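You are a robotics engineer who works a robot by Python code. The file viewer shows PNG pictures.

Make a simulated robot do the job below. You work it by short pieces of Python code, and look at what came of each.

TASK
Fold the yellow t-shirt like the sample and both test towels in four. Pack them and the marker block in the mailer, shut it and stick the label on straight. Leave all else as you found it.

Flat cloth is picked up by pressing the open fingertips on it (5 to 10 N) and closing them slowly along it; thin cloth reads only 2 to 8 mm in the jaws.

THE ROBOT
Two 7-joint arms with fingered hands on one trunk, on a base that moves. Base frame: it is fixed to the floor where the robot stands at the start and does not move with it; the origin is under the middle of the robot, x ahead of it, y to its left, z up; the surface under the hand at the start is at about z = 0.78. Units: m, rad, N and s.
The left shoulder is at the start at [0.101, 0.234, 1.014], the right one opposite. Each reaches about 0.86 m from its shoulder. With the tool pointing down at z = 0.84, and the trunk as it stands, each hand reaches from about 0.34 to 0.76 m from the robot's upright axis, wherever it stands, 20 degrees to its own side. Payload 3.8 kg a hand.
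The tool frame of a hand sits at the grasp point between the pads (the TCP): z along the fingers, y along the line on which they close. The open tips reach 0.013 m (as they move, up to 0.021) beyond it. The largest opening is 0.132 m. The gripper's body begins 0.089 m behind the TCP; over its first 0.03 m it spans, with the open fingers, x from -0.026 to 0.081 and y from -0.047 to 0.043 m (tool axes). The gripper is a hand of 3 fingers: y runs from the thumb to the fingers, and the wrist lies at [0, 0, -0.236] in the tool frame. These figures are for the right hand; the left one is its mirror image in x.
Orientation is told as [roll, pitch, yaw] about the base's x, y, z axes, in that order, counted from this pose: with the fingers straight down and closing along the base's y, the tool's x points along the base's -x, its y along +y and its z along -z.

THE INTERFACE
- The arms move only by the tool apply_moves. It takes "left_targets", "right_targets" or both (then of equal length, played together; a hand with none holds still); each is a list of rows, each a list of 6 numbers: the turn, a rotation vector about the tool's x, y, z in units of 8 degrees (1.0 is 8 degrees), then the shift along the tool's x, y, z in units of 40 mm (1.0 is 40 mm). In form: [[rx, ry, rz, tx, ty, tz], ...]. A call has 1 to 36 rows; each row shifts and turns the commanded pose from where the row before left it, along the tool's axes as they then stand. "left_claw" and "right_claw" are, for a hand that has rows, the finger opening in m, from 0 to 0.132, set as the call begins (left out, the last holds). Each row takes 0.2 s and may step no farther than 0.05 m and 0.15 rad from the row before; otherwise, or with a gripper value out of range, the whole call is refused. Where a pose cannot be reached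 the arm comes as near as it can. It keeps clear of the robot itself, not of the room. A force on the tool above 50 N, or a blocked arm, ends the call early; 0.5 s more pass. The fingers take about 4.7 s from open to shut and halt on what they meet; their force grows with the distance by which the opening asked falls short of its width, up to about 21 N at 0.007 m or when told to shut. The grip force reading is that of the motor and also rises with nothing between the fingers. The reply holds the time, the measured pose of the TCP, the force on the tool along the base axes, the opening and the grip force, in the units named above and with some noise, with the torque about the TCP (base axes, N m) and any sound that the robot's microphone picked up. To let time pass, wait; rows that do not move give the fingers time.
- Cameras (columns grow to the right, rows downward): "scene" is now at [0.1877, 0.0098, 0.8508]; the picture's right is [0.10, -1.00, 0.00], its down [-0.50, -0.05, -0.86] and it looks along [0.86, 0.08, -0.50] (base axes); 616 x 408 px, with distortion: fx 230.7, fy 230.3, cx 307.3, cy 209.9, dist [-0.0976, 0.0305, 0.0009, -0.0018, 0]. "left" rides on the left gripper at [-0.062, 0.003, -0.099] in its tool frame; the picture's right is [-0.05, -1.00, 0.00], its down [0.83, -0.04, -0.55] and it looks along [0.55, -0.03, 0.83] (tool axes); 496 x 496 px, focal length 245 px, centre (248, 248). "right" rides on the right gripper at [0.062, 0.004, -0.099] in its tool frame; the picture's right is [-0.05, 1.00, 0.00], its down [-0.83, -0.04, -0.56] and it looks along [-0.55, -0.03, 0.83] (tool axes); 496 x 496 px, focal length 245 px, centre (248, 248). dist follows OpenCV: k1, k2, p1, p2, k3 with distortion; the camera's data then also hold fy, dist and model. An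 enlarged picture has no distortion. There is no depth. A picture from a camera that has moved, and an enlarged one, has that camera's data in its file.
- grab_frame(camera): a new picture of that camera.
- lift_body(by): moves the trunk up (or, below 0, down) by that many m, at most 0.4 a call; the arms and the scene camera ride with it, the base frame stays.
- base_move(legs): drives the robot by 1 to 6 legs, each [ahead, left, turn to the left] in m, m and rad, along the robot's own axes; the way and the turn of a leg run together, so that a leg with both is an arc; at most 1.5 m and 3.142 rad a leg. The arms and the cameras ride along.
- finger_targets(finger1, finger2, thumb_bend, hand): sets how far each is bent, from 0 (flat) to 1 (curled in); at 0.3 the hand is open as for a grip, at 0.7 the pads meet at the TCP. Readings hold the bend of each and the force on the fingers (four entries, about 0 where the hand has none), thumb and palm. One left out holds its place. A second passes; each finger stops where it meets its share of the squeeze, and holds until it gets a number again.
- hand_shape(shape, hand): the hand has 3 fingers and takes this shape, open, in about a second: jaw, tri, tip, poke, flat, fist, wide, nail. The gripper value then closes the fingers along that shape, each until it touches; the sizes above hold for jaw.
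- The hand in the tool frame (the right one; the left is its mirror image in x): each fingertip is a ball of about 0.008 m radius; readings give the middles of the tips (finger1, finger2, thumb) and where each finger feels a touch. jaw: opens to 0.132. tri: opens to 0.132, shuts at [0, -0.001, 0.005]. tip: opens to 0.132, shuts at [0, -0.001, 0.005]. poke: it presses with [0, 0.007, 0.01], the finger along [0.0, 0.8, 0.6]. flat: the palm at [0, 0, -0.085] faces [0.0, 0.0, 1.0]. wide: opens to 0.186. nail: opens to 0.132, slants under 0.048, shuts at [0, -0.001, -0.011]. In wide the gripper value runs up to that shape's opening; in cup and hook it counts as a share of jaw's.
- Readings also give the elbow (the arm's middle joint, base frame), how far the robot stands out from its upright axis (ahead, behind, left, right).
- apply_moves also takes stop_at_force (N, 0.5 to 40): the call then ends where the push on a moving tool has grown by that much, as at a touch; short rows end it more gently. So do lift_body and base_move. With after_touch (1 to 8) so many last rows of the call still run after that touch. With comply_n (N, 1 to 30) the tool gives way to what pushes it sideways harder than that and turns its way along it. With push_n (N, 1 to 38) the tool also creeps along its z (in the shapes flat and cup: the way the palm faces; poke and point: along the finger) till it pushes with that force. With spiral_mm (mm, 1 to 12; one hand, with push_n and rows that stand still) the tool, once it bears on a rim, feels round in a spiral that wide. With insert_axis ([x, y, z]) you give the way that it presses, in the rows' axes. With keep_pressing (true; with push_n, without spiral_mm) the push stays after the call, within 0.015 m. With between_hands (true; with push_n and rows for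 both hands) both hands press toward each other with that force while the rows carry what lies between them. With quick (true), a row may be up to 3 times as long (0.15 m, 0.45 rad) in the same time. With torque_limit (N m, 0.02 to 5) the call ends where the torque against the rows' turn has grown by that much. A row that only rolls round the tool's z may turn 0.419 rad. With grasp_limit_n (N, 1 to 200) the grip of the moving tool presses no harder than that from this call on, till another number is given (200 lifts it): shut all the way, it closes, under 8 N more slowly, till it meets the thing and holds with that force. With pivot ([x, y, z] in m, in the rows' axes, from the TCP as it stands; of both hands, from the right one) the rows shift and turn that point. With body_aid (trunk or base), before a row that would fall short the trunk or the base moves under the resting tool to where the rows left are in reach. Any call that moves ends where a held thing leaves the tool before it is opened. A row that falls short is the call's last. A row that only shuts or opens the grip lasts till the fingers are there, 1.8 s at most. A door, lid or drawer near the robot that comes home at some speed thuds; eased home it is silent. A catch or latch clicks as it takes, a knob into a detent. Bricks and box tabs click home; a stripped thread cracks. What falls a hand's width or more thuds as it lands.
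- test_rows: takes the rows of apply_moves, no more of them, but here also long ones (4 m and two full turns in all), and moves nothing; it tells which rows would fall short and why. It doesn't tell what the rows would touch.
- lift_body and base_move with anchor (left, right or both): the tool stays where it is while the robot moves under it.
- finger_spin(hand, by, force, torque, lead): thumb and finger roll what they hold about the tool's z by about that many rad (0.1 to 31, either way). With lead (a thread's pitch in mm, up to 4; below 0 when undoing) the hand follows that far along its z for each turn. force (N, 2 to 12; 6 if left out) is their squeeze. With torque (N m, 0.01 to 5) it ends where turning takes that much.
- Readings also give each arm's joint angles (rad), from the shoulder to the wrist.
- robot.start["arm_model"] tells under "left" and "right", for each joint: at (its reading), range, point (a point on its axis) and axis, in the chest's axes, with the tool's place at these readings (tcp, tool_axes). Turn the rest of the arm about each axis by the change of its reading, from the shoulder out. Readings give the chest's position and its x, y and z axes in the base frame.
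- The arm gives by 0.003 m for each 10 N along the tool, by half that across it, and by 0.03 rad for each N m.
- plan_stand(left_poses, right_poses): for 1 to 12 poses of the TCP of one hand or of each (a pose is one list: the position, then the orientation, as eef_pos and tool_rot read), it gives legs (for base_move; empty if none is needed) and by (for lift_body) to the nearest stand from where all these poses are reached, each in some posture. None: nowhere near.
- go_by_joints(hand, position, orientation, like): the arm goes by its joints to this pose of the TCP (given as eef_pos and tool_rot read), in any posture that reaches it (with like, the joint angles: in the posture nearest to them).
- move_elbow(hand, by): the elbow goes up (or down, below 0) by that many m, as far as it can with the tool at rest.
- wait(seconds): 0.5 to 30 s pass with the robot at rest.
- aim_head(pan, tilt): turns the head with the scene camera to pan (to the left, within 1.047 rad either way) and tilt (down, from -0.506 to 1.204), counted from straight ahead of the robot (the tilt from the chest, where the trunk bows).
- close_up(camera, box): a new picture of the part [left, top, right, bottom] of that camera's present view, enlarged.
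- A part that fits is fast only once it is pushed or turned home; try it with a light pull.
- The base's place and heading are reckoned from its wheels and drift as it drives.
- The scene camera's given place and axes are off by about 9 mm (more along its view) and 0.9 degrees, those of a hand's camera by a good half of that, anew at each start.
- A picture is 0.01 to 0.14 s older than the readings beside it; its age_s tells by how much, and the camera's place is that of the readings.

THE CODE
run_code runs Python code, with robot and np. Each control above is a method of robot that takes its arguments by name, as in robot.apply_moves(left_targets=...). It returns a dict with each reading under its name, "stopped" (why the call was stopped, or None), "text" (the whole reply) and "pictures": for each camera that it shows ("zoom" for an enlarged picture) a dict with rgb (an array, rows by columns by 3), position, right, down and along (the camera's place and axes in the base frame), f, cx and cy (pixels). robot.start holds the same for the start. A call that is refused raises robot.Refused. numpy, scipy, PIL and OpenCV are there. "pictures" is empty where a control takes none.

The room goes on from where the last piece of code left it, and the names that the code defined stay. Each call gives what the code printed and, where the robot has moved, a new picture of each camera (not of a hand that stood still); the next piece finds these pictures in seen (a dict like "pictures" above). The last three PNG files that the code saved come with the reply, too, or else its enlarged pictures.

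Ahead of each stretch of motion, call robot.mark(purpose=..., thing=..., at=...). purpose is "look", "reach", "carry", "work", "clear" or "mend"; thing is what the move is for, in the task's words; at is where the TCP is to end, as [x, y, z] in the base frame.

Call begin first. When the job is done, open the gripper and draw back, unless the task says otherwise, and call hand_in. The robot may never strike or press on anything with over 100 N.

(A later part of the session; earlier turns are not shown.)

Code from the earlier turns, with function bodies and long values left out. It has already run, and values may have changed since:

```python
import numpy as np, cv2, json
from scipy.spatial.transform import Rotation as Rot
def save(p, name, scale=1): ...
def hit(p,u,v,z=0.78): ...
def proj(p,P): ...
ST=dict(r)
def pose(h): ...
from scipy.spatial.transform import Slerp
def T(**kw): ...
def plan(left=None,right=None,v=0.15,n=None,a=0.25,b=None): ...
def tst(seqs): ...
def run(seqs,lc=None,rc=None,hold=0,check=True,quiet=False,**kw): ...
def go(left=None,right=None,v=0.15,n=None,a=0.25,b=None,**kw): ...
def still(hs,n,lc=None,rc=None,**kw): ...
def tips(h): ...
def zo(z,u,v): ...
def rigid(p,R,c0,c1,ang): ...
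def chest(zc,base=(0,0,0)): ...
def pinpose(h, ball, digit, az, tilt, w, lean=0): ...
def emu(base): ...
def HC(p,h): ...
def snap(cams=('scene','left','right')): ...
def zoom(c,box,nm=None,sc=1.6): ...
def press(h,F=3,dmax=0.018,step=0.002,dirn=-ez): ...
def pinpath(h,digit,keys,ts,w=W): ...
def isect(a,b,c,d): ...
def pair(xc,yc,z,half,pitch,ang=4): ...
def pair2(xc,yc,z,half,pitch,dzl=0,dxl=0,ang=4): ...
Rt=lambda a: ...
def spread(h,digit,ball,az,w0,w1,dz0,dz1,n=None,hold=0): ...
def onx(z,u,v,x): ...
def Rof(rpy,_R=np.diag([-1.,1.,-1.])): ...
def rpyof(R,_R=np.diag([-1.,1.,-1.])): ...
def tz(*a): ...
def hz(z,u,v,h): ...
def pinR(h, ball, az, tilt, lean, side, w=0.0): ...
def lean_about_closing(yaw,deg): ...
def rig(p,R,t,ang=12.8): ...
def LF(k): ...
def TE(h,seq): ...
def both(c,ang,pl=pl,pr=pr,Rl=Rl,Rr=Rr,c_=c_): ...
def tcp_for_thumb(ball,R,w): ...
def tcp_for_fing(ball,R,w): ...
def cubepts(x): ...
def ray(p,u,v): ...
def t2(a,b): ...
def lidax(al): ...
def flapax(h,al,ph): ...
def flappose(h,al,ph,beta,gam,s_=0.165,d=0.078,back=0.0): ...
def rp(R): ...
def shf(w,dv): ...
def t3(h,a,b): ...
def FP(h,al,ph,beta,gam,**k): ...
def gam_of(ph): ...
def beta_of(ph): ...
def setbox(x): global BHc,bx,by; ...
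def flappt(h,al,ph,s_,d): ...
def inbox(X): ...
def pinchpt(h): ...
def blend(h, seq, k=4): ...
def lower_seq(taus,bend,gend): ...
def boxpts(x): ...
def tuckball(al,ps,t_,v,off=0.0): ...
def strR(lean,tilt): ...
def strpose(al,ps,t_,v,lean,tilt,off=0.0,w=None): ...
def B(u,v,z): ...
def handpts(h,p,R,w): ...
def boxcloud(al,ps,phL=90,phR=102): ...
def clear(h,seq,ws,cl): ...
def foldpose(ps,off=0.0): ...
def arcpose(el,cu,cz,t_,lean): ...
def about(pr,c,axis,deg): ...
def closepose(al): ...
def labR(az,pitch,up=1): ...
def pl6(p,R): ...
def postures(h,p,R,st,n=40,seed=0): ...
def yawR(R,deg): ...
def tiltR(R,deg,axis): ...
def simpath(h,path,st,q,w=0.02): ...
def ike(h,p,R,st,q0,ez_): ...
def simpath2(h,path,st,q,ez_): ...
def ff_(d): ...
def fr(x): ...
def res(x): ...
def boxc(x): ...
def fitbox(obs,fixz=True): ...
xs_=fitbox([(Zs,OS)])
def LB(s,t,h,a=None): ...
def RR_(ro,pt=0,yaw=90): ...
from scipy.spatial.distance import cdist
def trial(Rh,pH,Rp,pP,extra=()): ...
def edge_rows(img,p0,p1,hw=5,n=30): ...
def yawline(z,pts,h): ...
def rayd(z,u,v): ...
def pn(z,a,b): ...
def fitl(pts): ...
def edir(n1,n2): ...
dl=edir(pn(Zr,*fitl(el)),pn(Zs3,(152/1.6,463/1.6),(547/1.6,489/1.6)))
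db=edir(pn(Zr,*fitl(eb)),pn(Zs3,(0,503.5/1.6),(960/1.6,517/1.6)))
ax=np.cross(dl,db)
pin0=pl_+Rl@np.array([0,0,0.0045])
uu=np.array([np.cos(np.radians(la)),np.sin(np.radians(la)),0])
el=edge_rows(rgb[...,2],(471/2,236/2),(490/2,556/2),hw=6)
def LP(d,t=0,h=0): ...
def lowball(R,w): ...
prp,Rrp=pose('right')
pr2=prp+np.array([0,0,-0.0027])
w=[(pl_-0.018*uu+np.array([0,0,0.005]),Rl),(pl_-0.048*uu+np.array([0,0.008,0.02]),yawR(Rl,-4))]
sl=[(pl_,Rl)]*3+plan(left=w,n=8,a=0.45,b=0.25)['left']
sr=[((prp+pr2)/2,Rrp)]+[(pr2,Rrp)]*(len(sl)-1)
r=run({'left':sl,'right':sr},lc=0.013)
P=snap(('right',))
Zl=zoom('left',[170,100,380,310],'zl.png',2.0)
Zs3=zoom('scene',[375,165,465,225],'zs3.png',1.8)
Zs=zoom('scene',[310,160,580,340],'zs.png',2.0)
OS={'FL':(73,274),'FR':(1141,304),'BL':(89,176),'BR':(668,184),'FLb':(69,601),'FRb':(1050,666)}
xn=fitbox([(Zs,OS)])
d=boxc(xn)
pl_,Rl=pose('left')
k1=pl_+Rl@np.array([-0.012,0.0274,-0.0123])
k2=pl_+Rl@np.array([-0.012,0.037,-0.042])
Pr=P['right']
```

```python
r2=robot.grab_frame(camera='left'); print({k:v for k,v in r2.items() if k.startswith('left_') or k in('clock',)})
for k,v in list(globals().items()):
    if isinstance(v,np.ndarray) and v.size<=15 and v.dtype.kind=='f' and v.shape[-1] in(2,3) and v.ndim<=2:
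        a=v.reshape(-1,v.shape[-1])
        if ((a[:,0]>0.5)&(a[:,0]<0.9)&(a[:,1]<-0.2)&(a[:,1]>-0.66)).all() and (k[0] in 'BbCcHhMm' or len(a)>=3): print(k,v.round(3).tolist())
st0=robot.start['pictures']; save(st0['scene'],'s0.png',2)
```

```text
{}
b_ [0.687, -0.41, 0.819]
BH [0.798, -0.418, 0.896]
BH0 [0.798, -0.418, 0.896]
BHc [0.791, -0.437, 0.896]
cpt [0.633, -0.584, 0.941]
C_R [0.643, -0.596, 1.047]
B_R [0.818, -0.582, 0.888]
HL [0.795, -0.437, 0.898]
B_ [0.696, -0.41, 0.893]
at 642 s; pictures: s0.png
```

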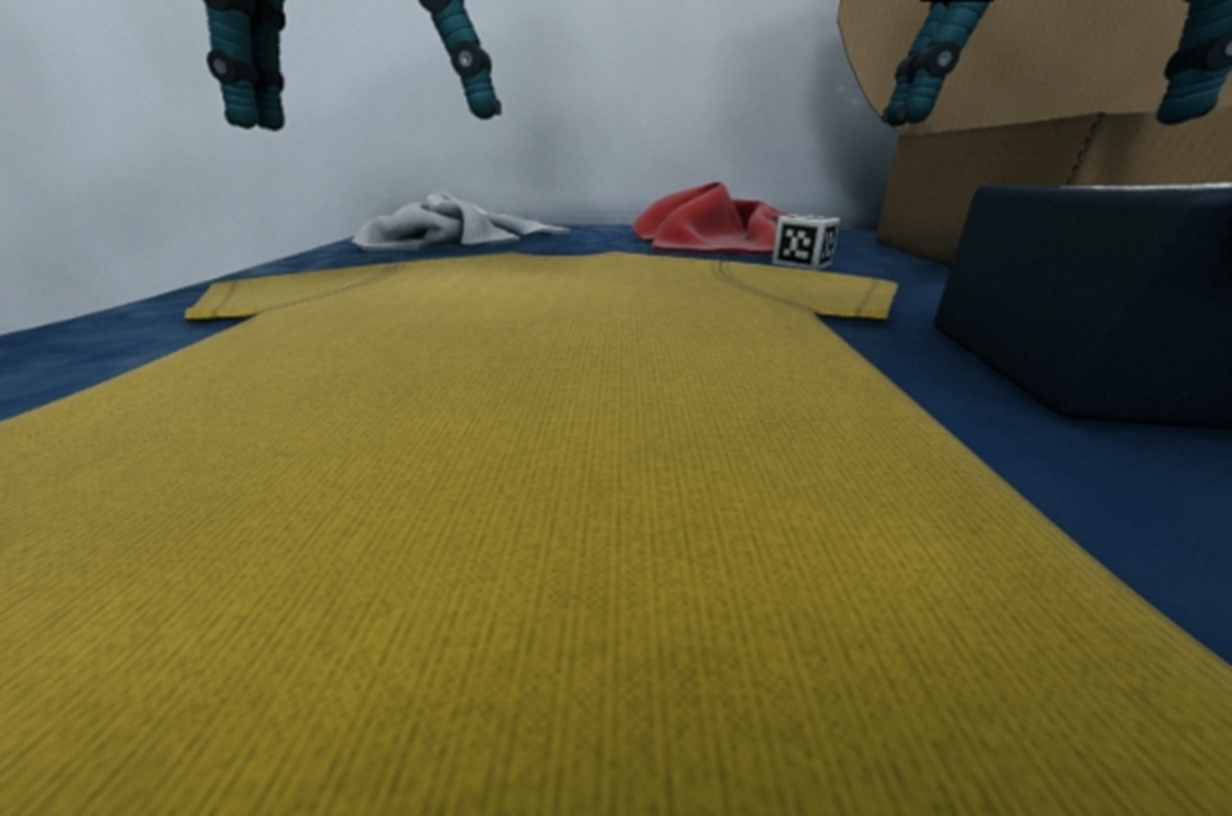

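```python
la=10.1; uu=np.array([np.cos(np.radians(la)),np.sin(np.radians(la)),0]); vv=np.array([-uu[1],uu[0],0])
LC=np.array([0.6585,-0.460,0.893])
prp,Rrp=pose('right'); pl_,Rl=pose('left')
Rh=RR_(22,-6); pH=LB(0.05,-0.012,0.10)
robot.mark(purpose='mend',thing='label',at=pl_.round(3).tolist())
sr=plan(right=[(prp+np.array([-0.001,-0.001,0.02]),Rrp),(pH,Rh)],n=8)['right']
seq={'left':[(pl_,Rl)]*len(sr),'right':sr}
print(tst(seq))
r=run(seq,lc=0.0,grasp_limit_n=7)
print(ST['left_fingertips'],ST['left_touch'])
Zr=zoom('right',[140,0,480,340],'zr.png',2.0)
Zl=zoom('left',[170,100,380,310],'zl.png',1.6)
Zs3=zoom('scene',[375,165,465,225],'zs3.png',1.6)
```

```text
['every row is in reach']
t=644.4 stop=None base=[0.0162, -0.4204, 0.057] chest=[0.0573, -0.4184, 1.0763]
 l p=[0.5811, -0.4569, 0.9488] rpy=[-56.3   3.4  93.9] F=[-0.1, -0.1, 0.8] w=0.0006 g=6.3 ff=[1.3, 2.0, 0.0, 0.0, 3.5, 0.1] q=[1.719, 0.386, -1.014, 1.902, 0.314, -1.899, -1.677]
 r p=[0.7108, -0.4623, 0.9905] rpy=[ -6.8 -21.7 102.4] F=[-0.1, 0.2, 0.1] w=0.0064 g=0.1 ff=[0.0, 0.0, 0.0, 0.0, 0.0, 0.1] q=[2.042, 0.649, -0.899, 0.682, -1.527, 1.655, 0.384]
[[-0.0125, 0.0098, 0.0055], [0.0126, 0.007, 0.0046], [0.0002, -0.006, 0.0026]] [[-0.0131, 0.0033, 0.0035], [0.011, 0.0, 0.0037], [0.001, 0.001, 0.0043]]
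at 644 s; pictures: scene, right, left, zr.png, zl.png, zs3.png
```

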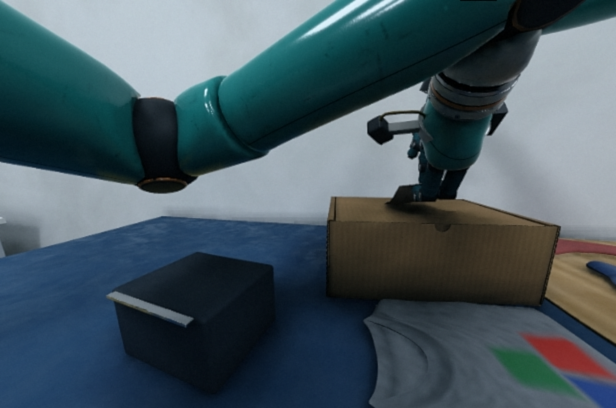

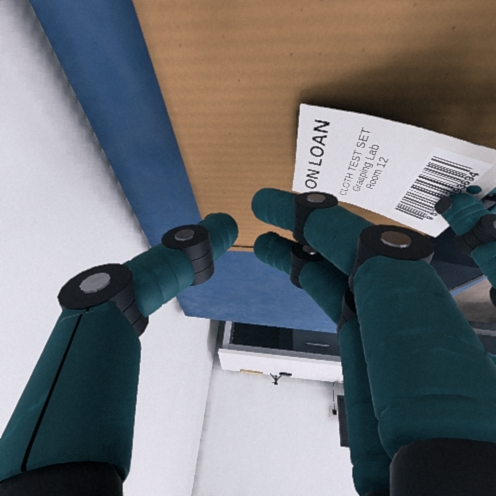

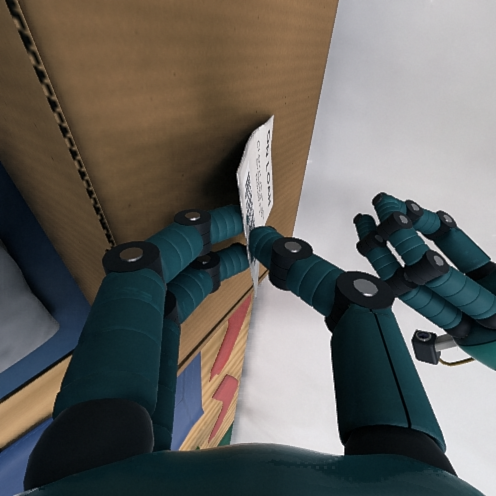

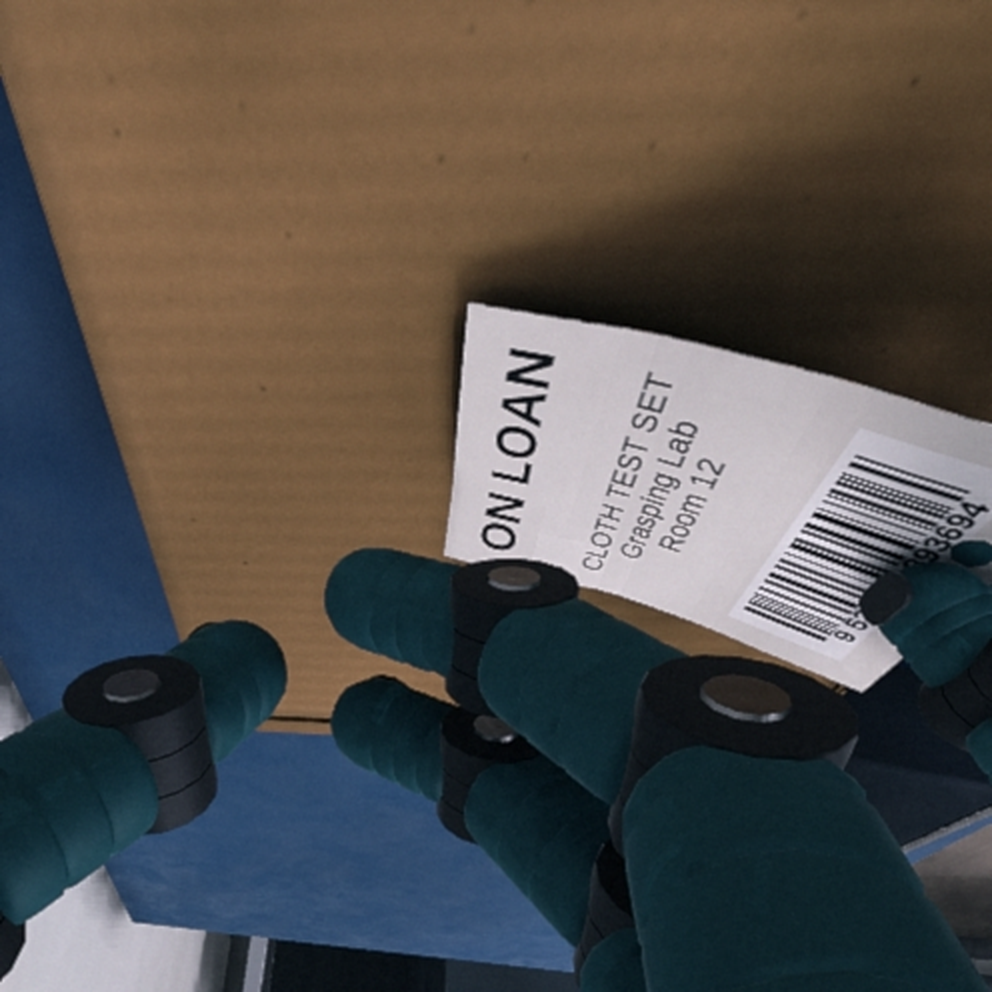

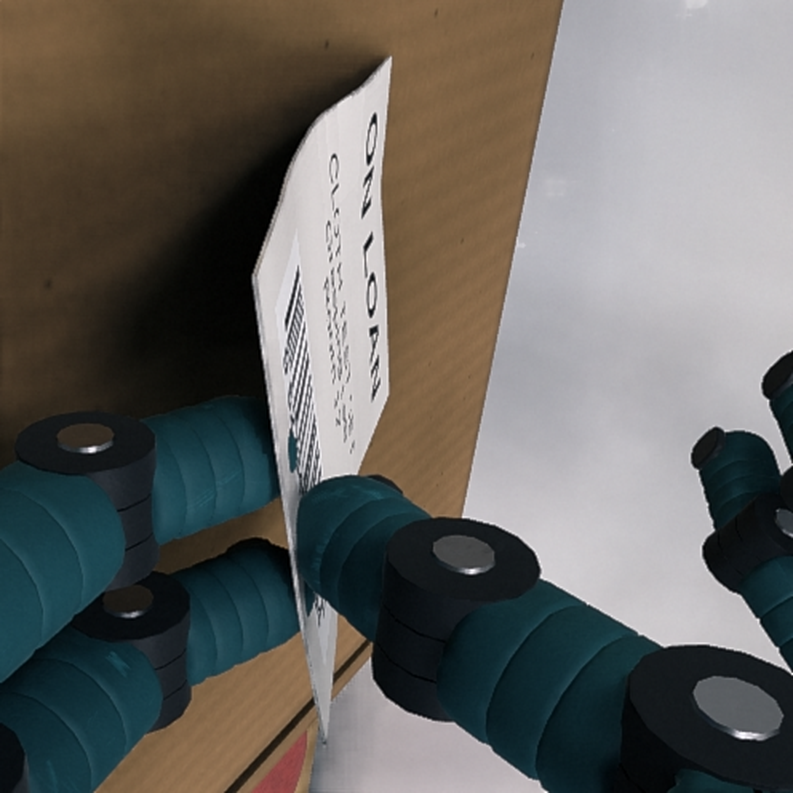

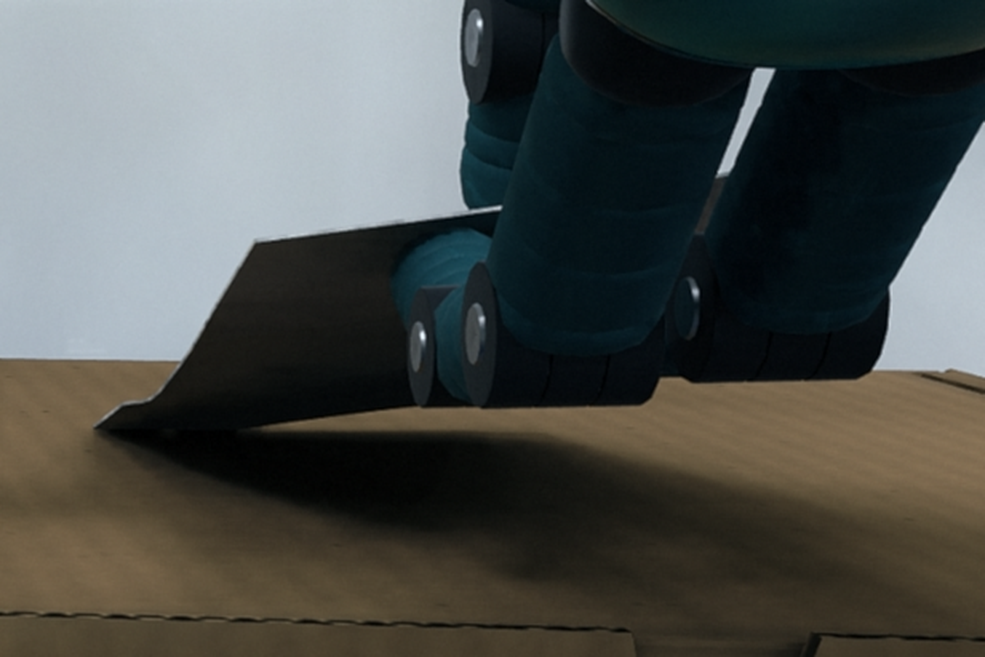

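```python
def pn2(z,a,b): return pn(z,(a[0]/z['sc'],a[1]/z['sc']),(b[0]/z['sc'],b[1]/z['sc']))
def rep(nm,d): print(nm,d.round(3),'yaw',np.degrees(np.arctan2(-d[0],d[1])).round(2),'roll',np.degrees(np.arcsin(d[2])).round(2))
rgb=np.array(Zr['rgb']).astype(float)
eb=edge_rows(rgb[...,2]-rgb[...,0],(22/2,130/2),(172/2,612/2),hw=8)
print('box back',yawline(Zr,eb,0.893))
nr=pn2(Zr,(469,303),(444,557))
rep('far L',edir(nr,pn2(Zl,(391,57),(389,392))))
rep('far S',edir(nr,pn2(Zs3,(93,429),(405,407))))
nb=pn2(Zr,(865,429),(730,618))
rep('barcode top vs near edge S',edir(nb,pn2(Zs3,(253,241),(500,207))))
rep('near L/S',edir(pn2(Zl,(253,277),(325,745)),pn2(Zs3,(253,241),(500,207))))
print(tz((Zr,444,557),(Zl,391,57)),tz((Zr,469,303),(Zl,389,392)),tz((Zr,863,692),(Zl,253,277)))
print(tz((Zr,444,557),(Zs3,93,429)),tz((Zr,863,692),(Zs3,253,241)))
```

```text
box back (np.float64(10.200772356579677), array([ 0.7732, -0.4408,  0.893 ]), np.float64(6.36615745536965e-05))
far L [-0.204  0.974 -0.099] yaw 11.85 roll -5.69
far S [-0.204  0.975 -0.085] yaw 11.79 roll -4.86
barcode top vs near edge S [-0.217  0.966 -0.144] yaw 12.67 roll -8.25
near L/S [-0.25   0.958 -0.139] yaw 14.59 roll -8.0
(array([ 0.6739, -0.4082,  0.8986]), [3.353439972463988, 6.6155995022599]) (array([ 0.6902, -0.4816,  0.9052]), [8.376958722334402, 7.751176503060207]) (array([ 0.5701, -0.4243,  0.9418]), [5.474565716719953, 14.87904698204593])
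(array([ 0.6722, -0.406 ,  0.8938]), [0.4735559494788392, 0.9285004498507606]) (array([ 0.565 , -0.4225,  0.938 ]), [0.6836601499795096, 1.574286342524224])
at 644 s; pictures: none, as the robot has not moved
```

```python
la=10.2; uu=np.array([np.cos(np.radians(la)),np.sin(np.radians(la)),0]); vv=np.array([-uu[1],uu[0],0])
dn=np.array([-0.228,0.965,-0.13]);dn/=np.linalg.norm(dn)
Qc=Rot.from_rotvec(np.cross(dn,vv)).as_matrix(); print(np.degrees(np.cross(dn,vv)))
pl_,Rl=pose('left'); off=np.array([0,0.001,0.0045])
R2=tiltR(Qc@Rl,-8,vv); Rm=Slerp([0,1],Rot.from_matrix([Rl,R2]))(0.5).as_matrix()
pH_=LB(-0.033,0,0.078)-R2@off
w=[(pl_+np.array([0.006,0,0.016]),Rm),(pH_,R2)]
seq=plan(left=w,n=8); print(tst(seq),pH_,rp(R2))
robot.mark(purpose='mend',thing='label',at=pH_.round(3).tolist())
r=run(seq)
print(ST['left_fingertips'],ST['left_touch'],ST['left_elbow'])
Zr=zoom('right',[130,0,430,300],'zr.png',2.0)
Zl=zoom('left',[170,100,380,310],'zl.png',1.6)
Zs3=zoom('scene',[370,152,472,220],'zs3.png',1.6)
```

```text
[ 7.3303  1.3189 -3.0657]
['every row is in reach'] [ 0.6225 -0.4662  0.9739] [-63.0, -5.0, 91.0]
t=646.5 stop=None base=[0.0162, -0.4204, 0.057] chest=[0.0573, -0.4184, 1.0763]
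 l p=[0.6228, -0.4663, 0.9741] rpy=[-63.3  -5.3  91.5] F=[0.1, 0.0, 1.0] w=0.0003 g=7.2 ff=[2.2, 2.5, 0.1, 0.1, 5.4, 0.0] q=[1.822, 0.384, -1.098, 1.759, 0.267, -1.803, -1.798]
 r p=[0.7109, -0.4623, 0.9903] rpy=[ -6.8 -21.7 102.4] F=[-0.1, 0.2, 0.2] w=0.0064 g=0.0 ff=[0.0, 0.0, 0.1, 0.0, 0.1, 0.1] q=[2.042, 0.649, -0.899, 0.681, -1.529, 1.655, 0.382]
[[-0.0125, 0.0098, 0.0055], [0.0126, 0.007, 0.0046], [-0.0002, -0.0039, 0.0039]] [[-0.0133, 0.0041, 0.0041], [0.0104, 0.0002, 0.0034], [0.0006, 0.0014, 0.004]] [0.407, -0.1879, 1.022]
at 646 s; pictures: scene, left, zr.png, zl.png, zs3.png
```

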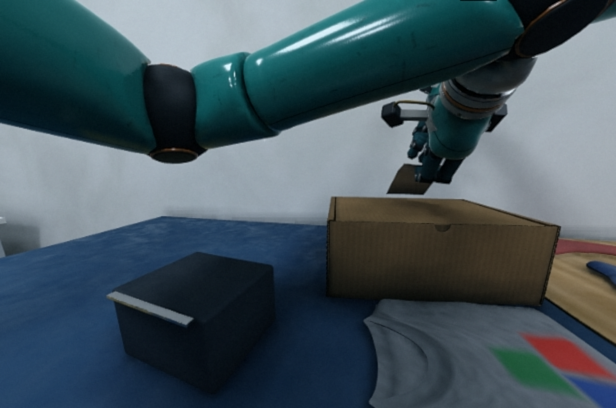

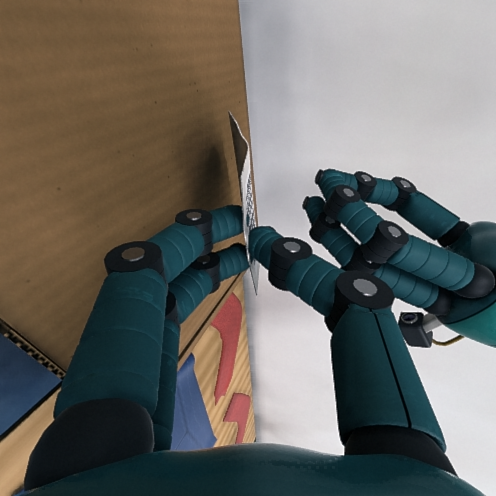

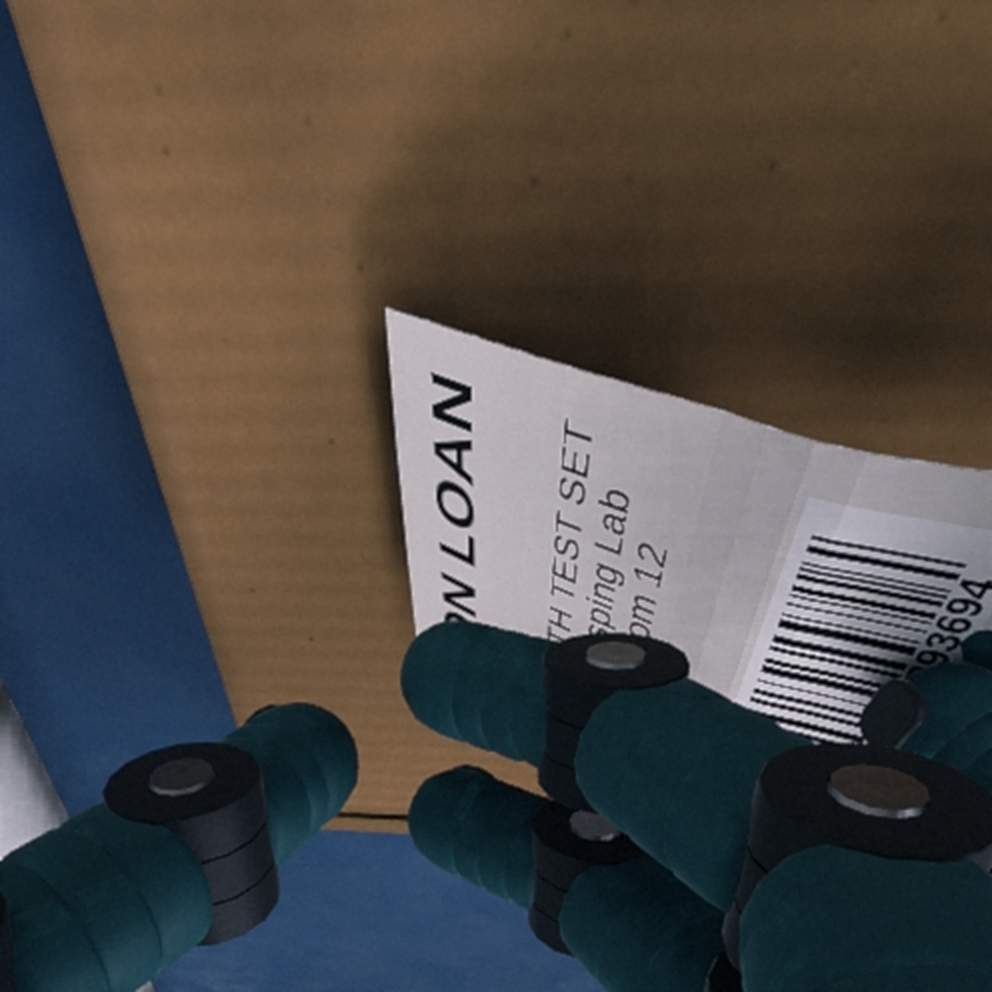

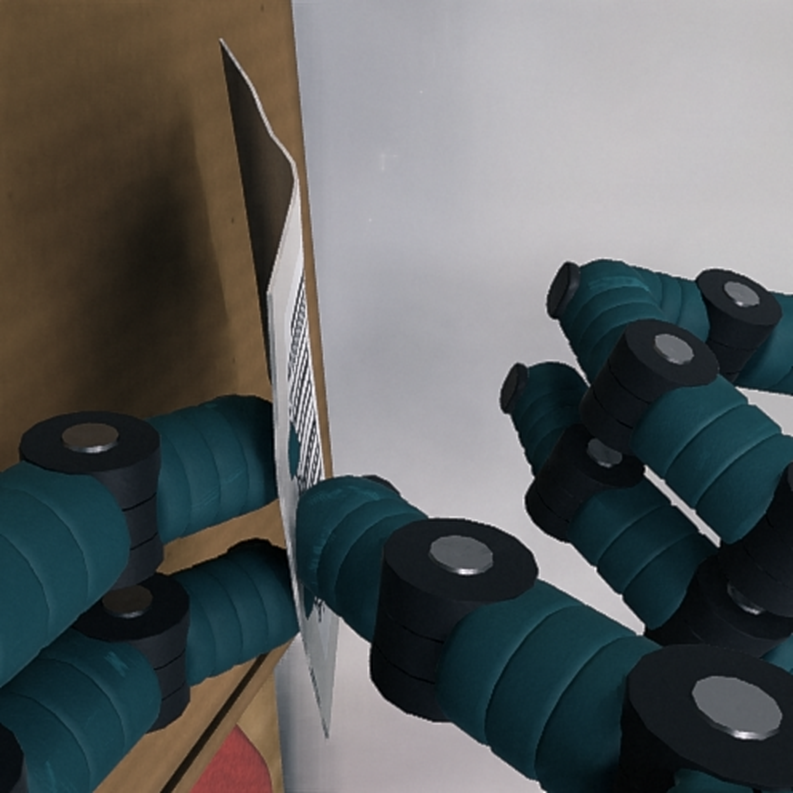

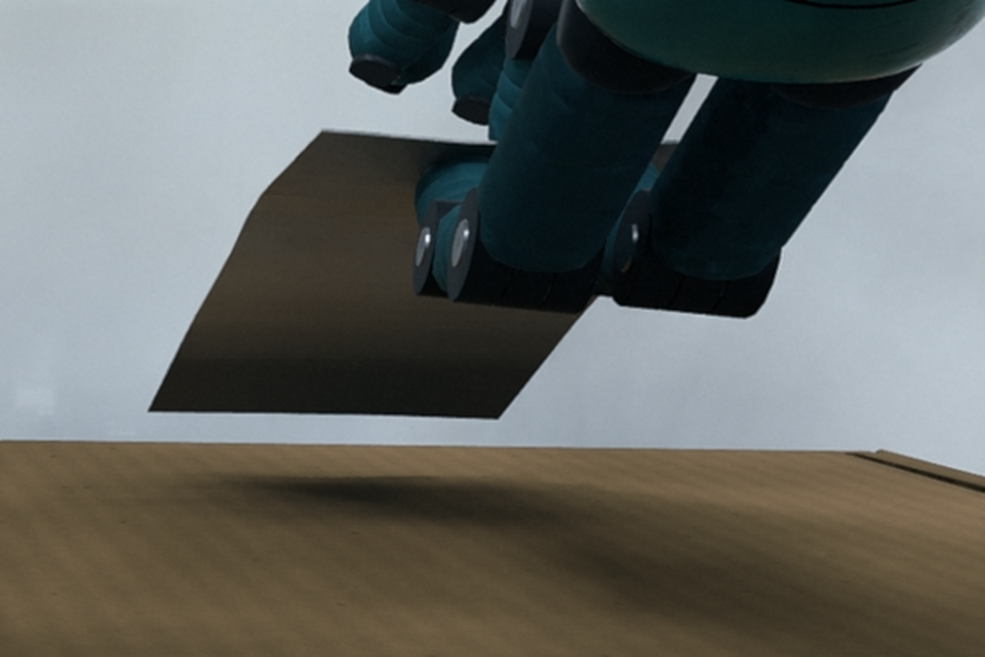

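```python
rgb=np.array(Zr['rgb']).astype(float)
eb=edge_rows(rgb[...,2]-rgb[...,0],(14/2,24/2),(228/2,700/2),hw=8)
el=edge_rows(rgb[...,2],(387/2,320/2),(413/2,615/2),hw=6)
dl=edir(pn(Zr,*fitl(el)),pn2(Zs3,(148,410.5),(498,418.5)))
db=edir(pn(Zr,*fitl(eb)),pn2(Zs3,(0,440),(845,452)))
rep('label',dl);rep('box',db)
a=tz((Zr,385,306),(Zs3,498,418.5));print(a)
pl_,Rl=pose('left'); pin0=pl_+Rl@off
FRh=a[0]; FEh=FRh+0.038*dl; print('far edge centre s,t,h',(FEh-LC)@uu,(FEh-LC)@vv,FEh[2]-0.893,' pinch',(pin0-LC)@uu,(pin0-LC)@vv,pin0[2]-0.896)
ax=np.cross(dl,db);print(np.degrees(ax))
```

```text
Traceback (most recent call last):
  File "code321", line 2, in <module>
    eb=edge_rows(rgb[...,2]-rgb[...,0],(14/2,24/2),(228/2,700/2),hw=8)
  File "code307", line 10, in edge_rows
    row=img[v,u-hw:u+hw+1]; d=np.abs(np.diff(row)); k=d.argmax()
                                                      ~~~~~~~~^^
ValueError: attempt to get argmax of an empty sequence
at 646 s; pictures: none, as the robot has not moved
```

```python
eb=edge_rows(rgb[...,2]-rgb[...,0],(34/2,86/2),(228/2,700/2),hw=8)
el=edge_rows(rgb[...,2],(387/2,320/2),(413/2,615/2),hw=6)
dl=edir(pn(Zr,*fitl(el)),pn2(Zs3,(148,410.5),(498,418.5)))
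db=edir(pn(Zr,*fitl(eb)),pn2(Zs3,(0,440),(845,452)))
rep('label',dl);rep('box',db)
a=tz((Zr,385,306),(Zs3,498,418.5));print(a)
pl_,Rl=pose('left'); pin0=pl_+Rl@off
FRh=a[0]; FEh=FRh+0.038*dl; print('far edge centre s,t,h',(FEh-LC)@uu,(FEh-LC)@vv,FEh[2]-0.893,' pinch',(pin0-LC)@uu,(pin0-LC)@vv,pin0[2]-0.896)
ax=np.cross(dl,db);print(np.degrees(ax))
```

```text
label [-0.222  0.975  0.019] yaw 12.81 roll 1.07
box [-0.179  0.984  0.003] yaw 10.3 roll 0.16
(array([ 0.7224, -0.4854,  0.9078]), [4.152434871056853, 3.8290110677807756])
far edge centre s,t,h 0.05666697985578666 0.0016632302571708188 0.015502430714627202  pinch -0.032680547721981236 -0.00015396211302780215 0.07519775661836903
[-0.8972 -0.1561 -2.5046]
at 646 s; pictures: none, as the robot has not moved
```

```python
Qc=Rot.from_rotvec(ax).as_matrix()
R2=Qc@Rl; R3=tiltR(R2,9,vv)
pin1=pin0+np.array([0,0,-0.0125])+0.002*vv+0.001*uu
pin2=pin1-0.0105*uu; pin2[2]=0.893+0.003+0.0335
w=[(pin1-R2@off,R2),(pin2-R3@off,R3)]
print(w[1][0],handpts('left',*w[1],0.012)[:,2].min()-0.01-0.893)
seq=plan(left=w,n=10)
print(tst(seq))
robot.mark(purpose='mend',thing='label',at=w[1][0].round(3).tolist())
r=run(seq,stop_at_force=4)
print(ST['left_elbow'])
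Zr=zoom('right',[130,0,430,300],'zr.png',2.0)
Zs3=zoom('scene',[360,160,480,240],'zs3.png',1.6)
```

```text
[ 0.6136 -0.4657  0.9329] 0.011152946775674799
['every row is in reach']
t=649.1 stop=None base=[0.0162, -0.4204, 0.057] chest=[0.0573, -0.4184, 1.0763]
 l p=[0.6134, -0.4655, 0.9331] rpy=[-54.6  -2.7  88.3] F=[0.0, -0.1, 0.8] w=0.0001 g=7.4 ff=[2.2, 2.4, 0.0, 0.0, 5.1, 0.1] q=[1.752, 0.401, -1.054, 1.773, 0.375, -1.751, -1.812]
 r p=[0.7109, -0.4624, 0.9902] rpy=[ -6.8 -21.7 102.4] F=[0.0, 0.3, 0.1] w=0.0064 g=0.1 ff=[0.0, 0.0, 0.0, 0.1, 0.0, 0.0] q=[2.042, 0.649, -0.899, 0.681, -1.529, 1.655, 0.382]
[0.403, -0.1762, 1.002]
at 649 s; pictures: scene, left, zr.png, zs3.png
```

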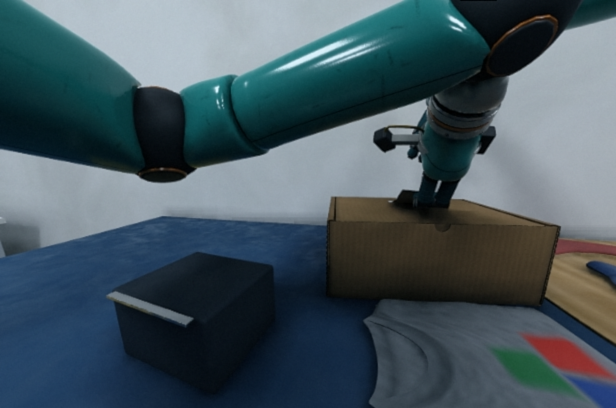

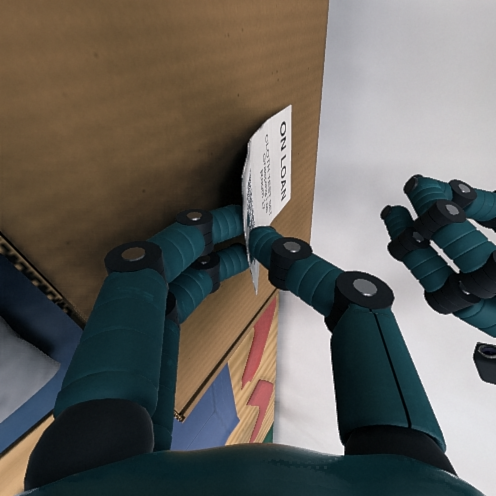

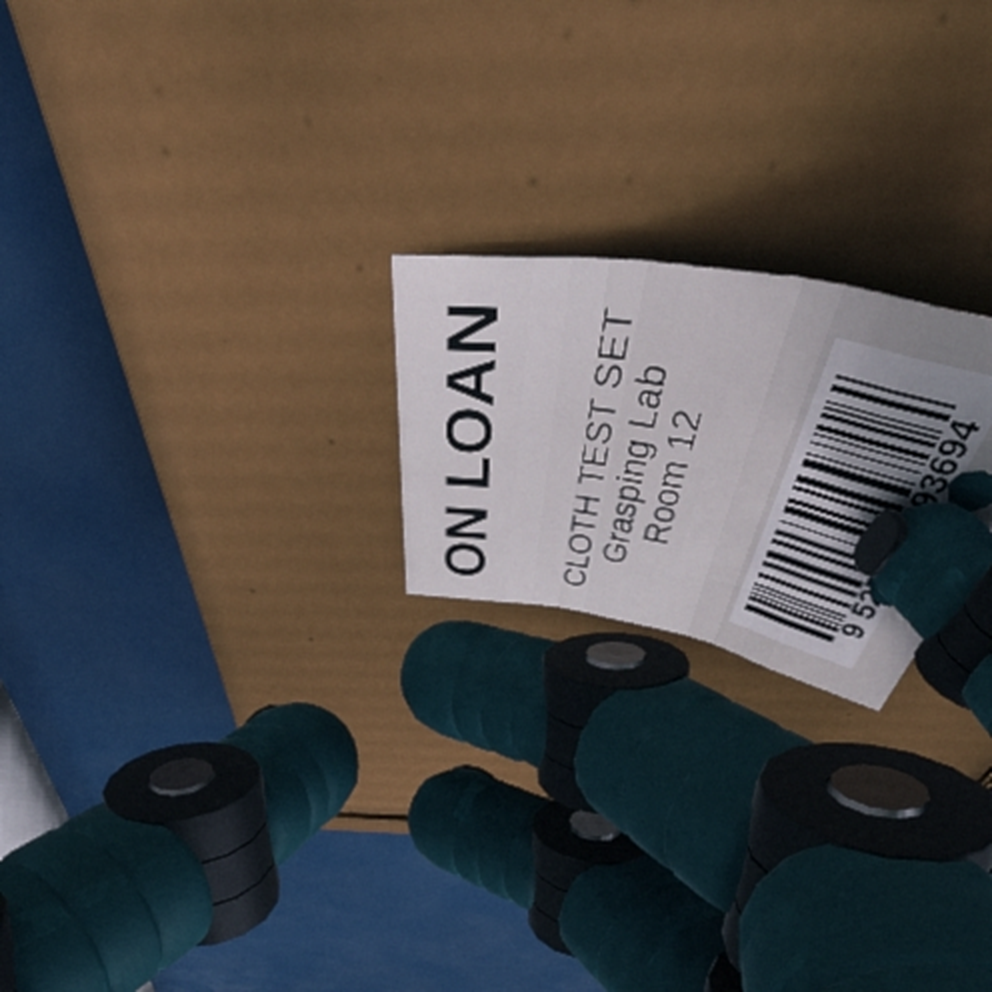

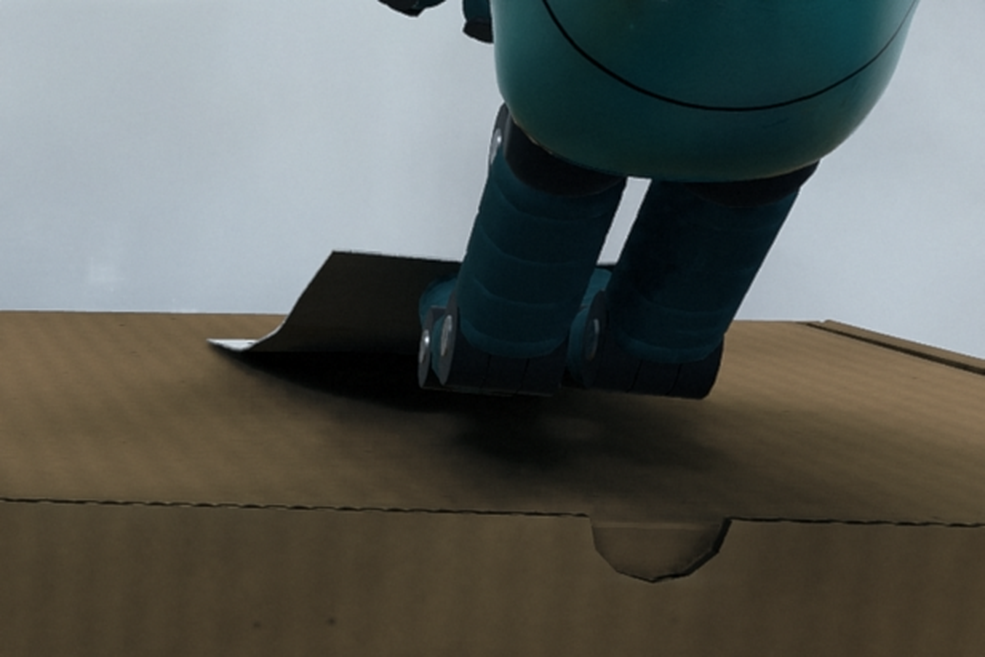

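```python
rgb=np.array(Zr['rgb']).astype(float)
eb=edge_rows(rgb[...,2]-rgb[...,0],(34/2,86/2),(228/2,700/2),hw=8)
el=edge_rows(rgb[...,2],(392/2,266/2),(405/2,584/2),hw=6)
print('box back',yawline(Zr,eb,0.893)); print('label far',yawline(Zr,el,0.893))
FRl=hz(Zr,391,254,0.894);FLl=hz(Zr,406,594,0.894);FEc=(FRl+FLl)/2;FEc[2]=0.893
print(FRl,FLl,np.linalg.norm(FRl-FLl),(FEc-LC)@uu,(FEc-LC)@vv)
print('knuckle bottom',onx(Zs3,520,395,0.59))
for ro,pt in((6,0),(3,0),(0,0),(0,3)):
    Rp=RR_(ro,pt); b,Lb=lowball(Rp,0.006)
    pP=LP(0.02,0,0.008)-np.array([0,0,b[2]])
    print(ro,pt,(Lb[:,2]-b[2]).round(4),T(right=[(pP+[0,0,0.04],RR_((ro+22)/2,(pt-6)/2)),(pP+[0,0,0.009],Rp),(pP-[0,0,0.005],Rp)]).split('\n')[0][:150], cdist(handpts('left',*pose('left'),0.0),handpts('right',pP,Rp,0.006)).min().round(3))
```

```text
box back (np.float64(10.253071696224168), array([ 0.7741, -0.4461,  0.893 ]), np.float64(4.69350449124271e-05))
label far (np.float64(10.116757970651562), array([ 0.7168, -0.4549,  0.893 ]), np.float64(3.7727614893098454e-05))
[ 0.7227 -0.4896  0.894 ] [ 0.7089 -0.4124  0.894 ] 0.0783720753880888 0.05797218826627635 -0.0012811699058617146
knuckle bottom [ 0.59   -0.4652  0.904 ]
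6 0 [0.     0.0025 0.0022] every row is in reach 0.043
3 0 [0.     0.0013 0.0016] every row is in reach 0.043
0 0 [0.    0.    0.001] every row is in reach 0.043
0 3 [0.0002 0.0002 0.    ] every row is in reach 0.046
at 649 s; pictures: scene
```

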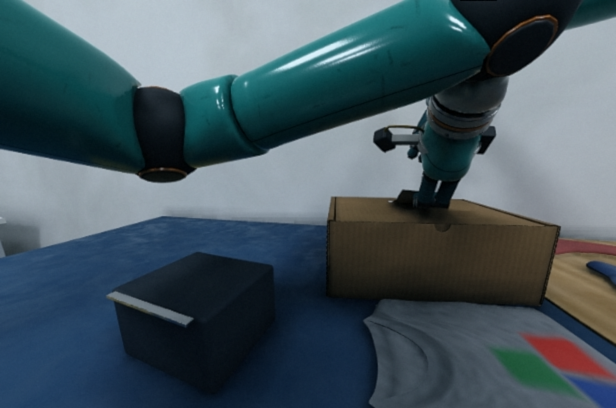

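```python
Rp=RR_(2,1)
pP=LP(0.019,0,0.008+0.005+0.0035)
robot.mark(purpose='work',thing='label',at=pP.round(3).tolist())
r=go(right=[(pP+[0,0,0.045],RR_(11,-2)),(pP+[0,0,0.005],Rp)],n=9,a=0.3,b=0.45)
r=still(['right'],7,push_n=9,keep_pressing=True)
print([l for l in r['text'].split('\n') if l.startswith('right') or ':' not in l])
print(tips('right'),ST['right_elbow'])
Zs3=zoom('scene',[360,160,480,240],'zs3.png',1.6)
```

```text
t=651.4 stop=None base=[0.0162, -0.4205, 0.057] chest=[0.0573, -0.4183, 1.0763]
 l p=[0.6134, -0.4655, 0.9331] rpy=[-54.6  -2.7  88.3] F=[-0.2, 0.0, 0.6] w=0.0 g=7.1 ff=[2.2, 2.3, 0.0, 0.1, 5.0, 0.1] q=[1.752, 0.401, -1.054, 1.773, 0.375, -1.751, -1.812]
 r p=[0.6958, -0.4546, 0.9151] rpy=[  1.1  -2.  100.2] F=[-0.1, 0.0, 0.2] w=0.0064 g=0.0 ff=[0.1, 0.0, 0.0, 0.1, 0.1, 0.0] q=[2.082, 0.429, -1.107, 0.482, -1.682, 1.724, 0.387]
t=653.1 stop=None base=[0.0163, -0.4204, 0.057] chest=[0.0569, -0.4183, 1.0764]
 l p=[0.6136, -0.4652, 0.9329] rpy=[-54.7  -2.7  88.3] F=[1.9, 0.1, -0.3] w=0.0 g=7.3 ff=[2.2, 2.6, 0.1, 0.0, 4.4, 0.1] q=[1.751, 0.401, -1.054, 1.772, 0.374, -1.747, -1.812]
 r p=[0.6963, -0.4542, 0.9066] rpy=[  0.7  -2.  100.2] F=[0.9, 0.3, 10.1] w=0.0057 g=0.2 ff=[0.1, 0.0, 0.0, 0.0, 9.7, 0.0] q=[2.063, 0.44, -1.108, 0.517, -1.684, 1.707, 0.405]
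['right_eef_pos: [0.6963, -0.4542, 0.9066]', 'right_tool_rot: [0.012, -0.035, 1.749]', 'right_force: [0.9, 0.3, 10.1]', 'right_mean force: [0.34, 0.21, 5.04]', 'right_still pressing with: 9', 'right_ft_torque: [-0.02, -0.15, 0.01]', 'right_width: 0.0057', 'right_gripper_force: 0.2', 'right_shape: jaw', 'right_bend: [0.68, 0.68, 0.68]', 'right_finger forces: [0.1, 0.0, 0.0, 0.0, 9.7, 0.0]', 'right_fingertips: [[0.0125, 0.0115, 0.0048], [-0.0118, 0.0111, 0.0056], [-0.0005, -0.0105, 0.0032]]', 'right_touch: [-, -, [0.0046, -0.0117, 0.0136]]', 'right_joint angles: [2.063, 0.44, -1.108, 0.517, -1.684, 1.707, 0.405]', 'right_elbow: [0.4381, -0.5989, 1.1058]', "right joints allow a turn about the tool's z of: [2.618, -3.316]"]
[[ 0.6871 -0.4684  0.9015]
 [ 0.6832 -0.4444  0.9015]
 [ 0.7065 -0.4517  0.9033]] [0.4381, -0.5989, 1.1058]
at 653 s; pictures: scene, right, zs3.png
```

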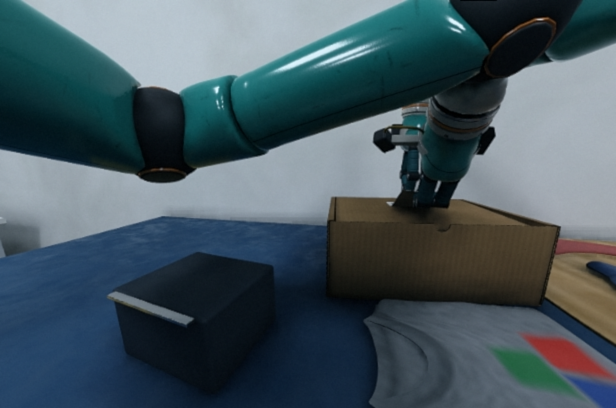

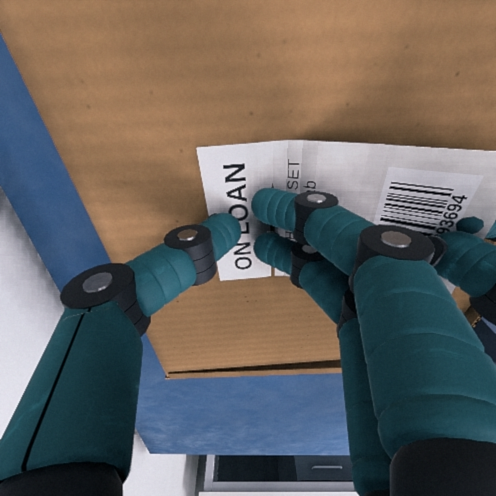

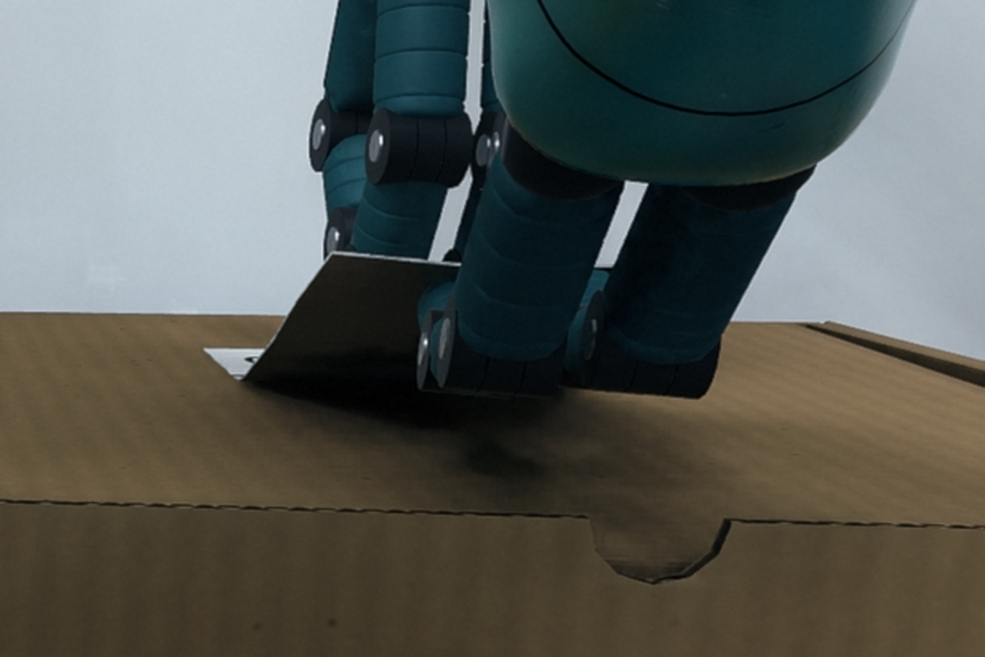

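```python
robot.mark(purpose='clear',thing='label',at=[0.585,-0.465,0.945])
r=still(['left'],4,lc=0.013)
print([l for l in r['text'].split('\n') if l.startswith('left') or 'press' in l or ':' not in l])
Zl=zoom('left',[170,100,380,310],'zl.png',1.6)
Zs3=zoom('scene',[360,160,480,240],'zs3.png',1.6)
```

```text
t=655.0 stop=None base=[0.0162, -0.4204, 0.057] chest=[0.0562, -0.4185, 1.0765]
 l p=[0.6127, -0.4655, 0.9333] rpy=[-54.7  -2.7  88.3] F=[-0.3, -0.4, 0.7] w=0.0141 g=0.0 ff=[0.0, 0.0, 0.1, 0.1, 0.1, 0.1] q=[1.751, 0.401, -1.054, 1.773, 0.374, -1.749, -1.81]
 r p=[0.6956, -0.4542, 0.9066] rpy=[  0.8  -1.9 100.2] F=[-2.2, -0.9, 8.9] w=0.0064 g=0.1 ff=[0.0, 0.1, 0.0, 0.1, 8.8, 0.1] q=[2.065, 0.435, -1.108, 0.508, -1.684, 1.709, 0.401]
['left_eef_pos: [0.6127, -0.4655, 0.9333]', 'left_tool_rot: [-0.955, -0.047, 1.541]', 'left_force: [-0.3, -0.4, 0.7]', 'left_mean force: [1.09, -0.66, 0.18]', 'left_ft_torque: [0.02, 0.09, 0.03]', 'left_width: 0.0141', 'left_gripper_force: 0.0', 'left_shape: jaw', 'left_bend: [0.66, 0.66, 0.66]', 'left_finger forces: [0.0, 0.0, 0.1, 0.1, 0.1, 0.1]', 'left_fingertips: [[-0.0119, 0.0148, 0.005], [0.0117, 0.014, 0.005], [0.0001, -0.0142, 0.0033]]', 'left_joint angles: [1.751, 0.401, -1.054, 1.773, 0.374, -1.749, -1.81]', 'left_elbow: [0.4032, -0.1748, 1.0018]', 'right_still pressing with: 9', "left joints allow a turn about the tool's z of: [2.269, -3.665]"]
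at 655 s; pictures: scene, left, zl.png, zs3.png
```

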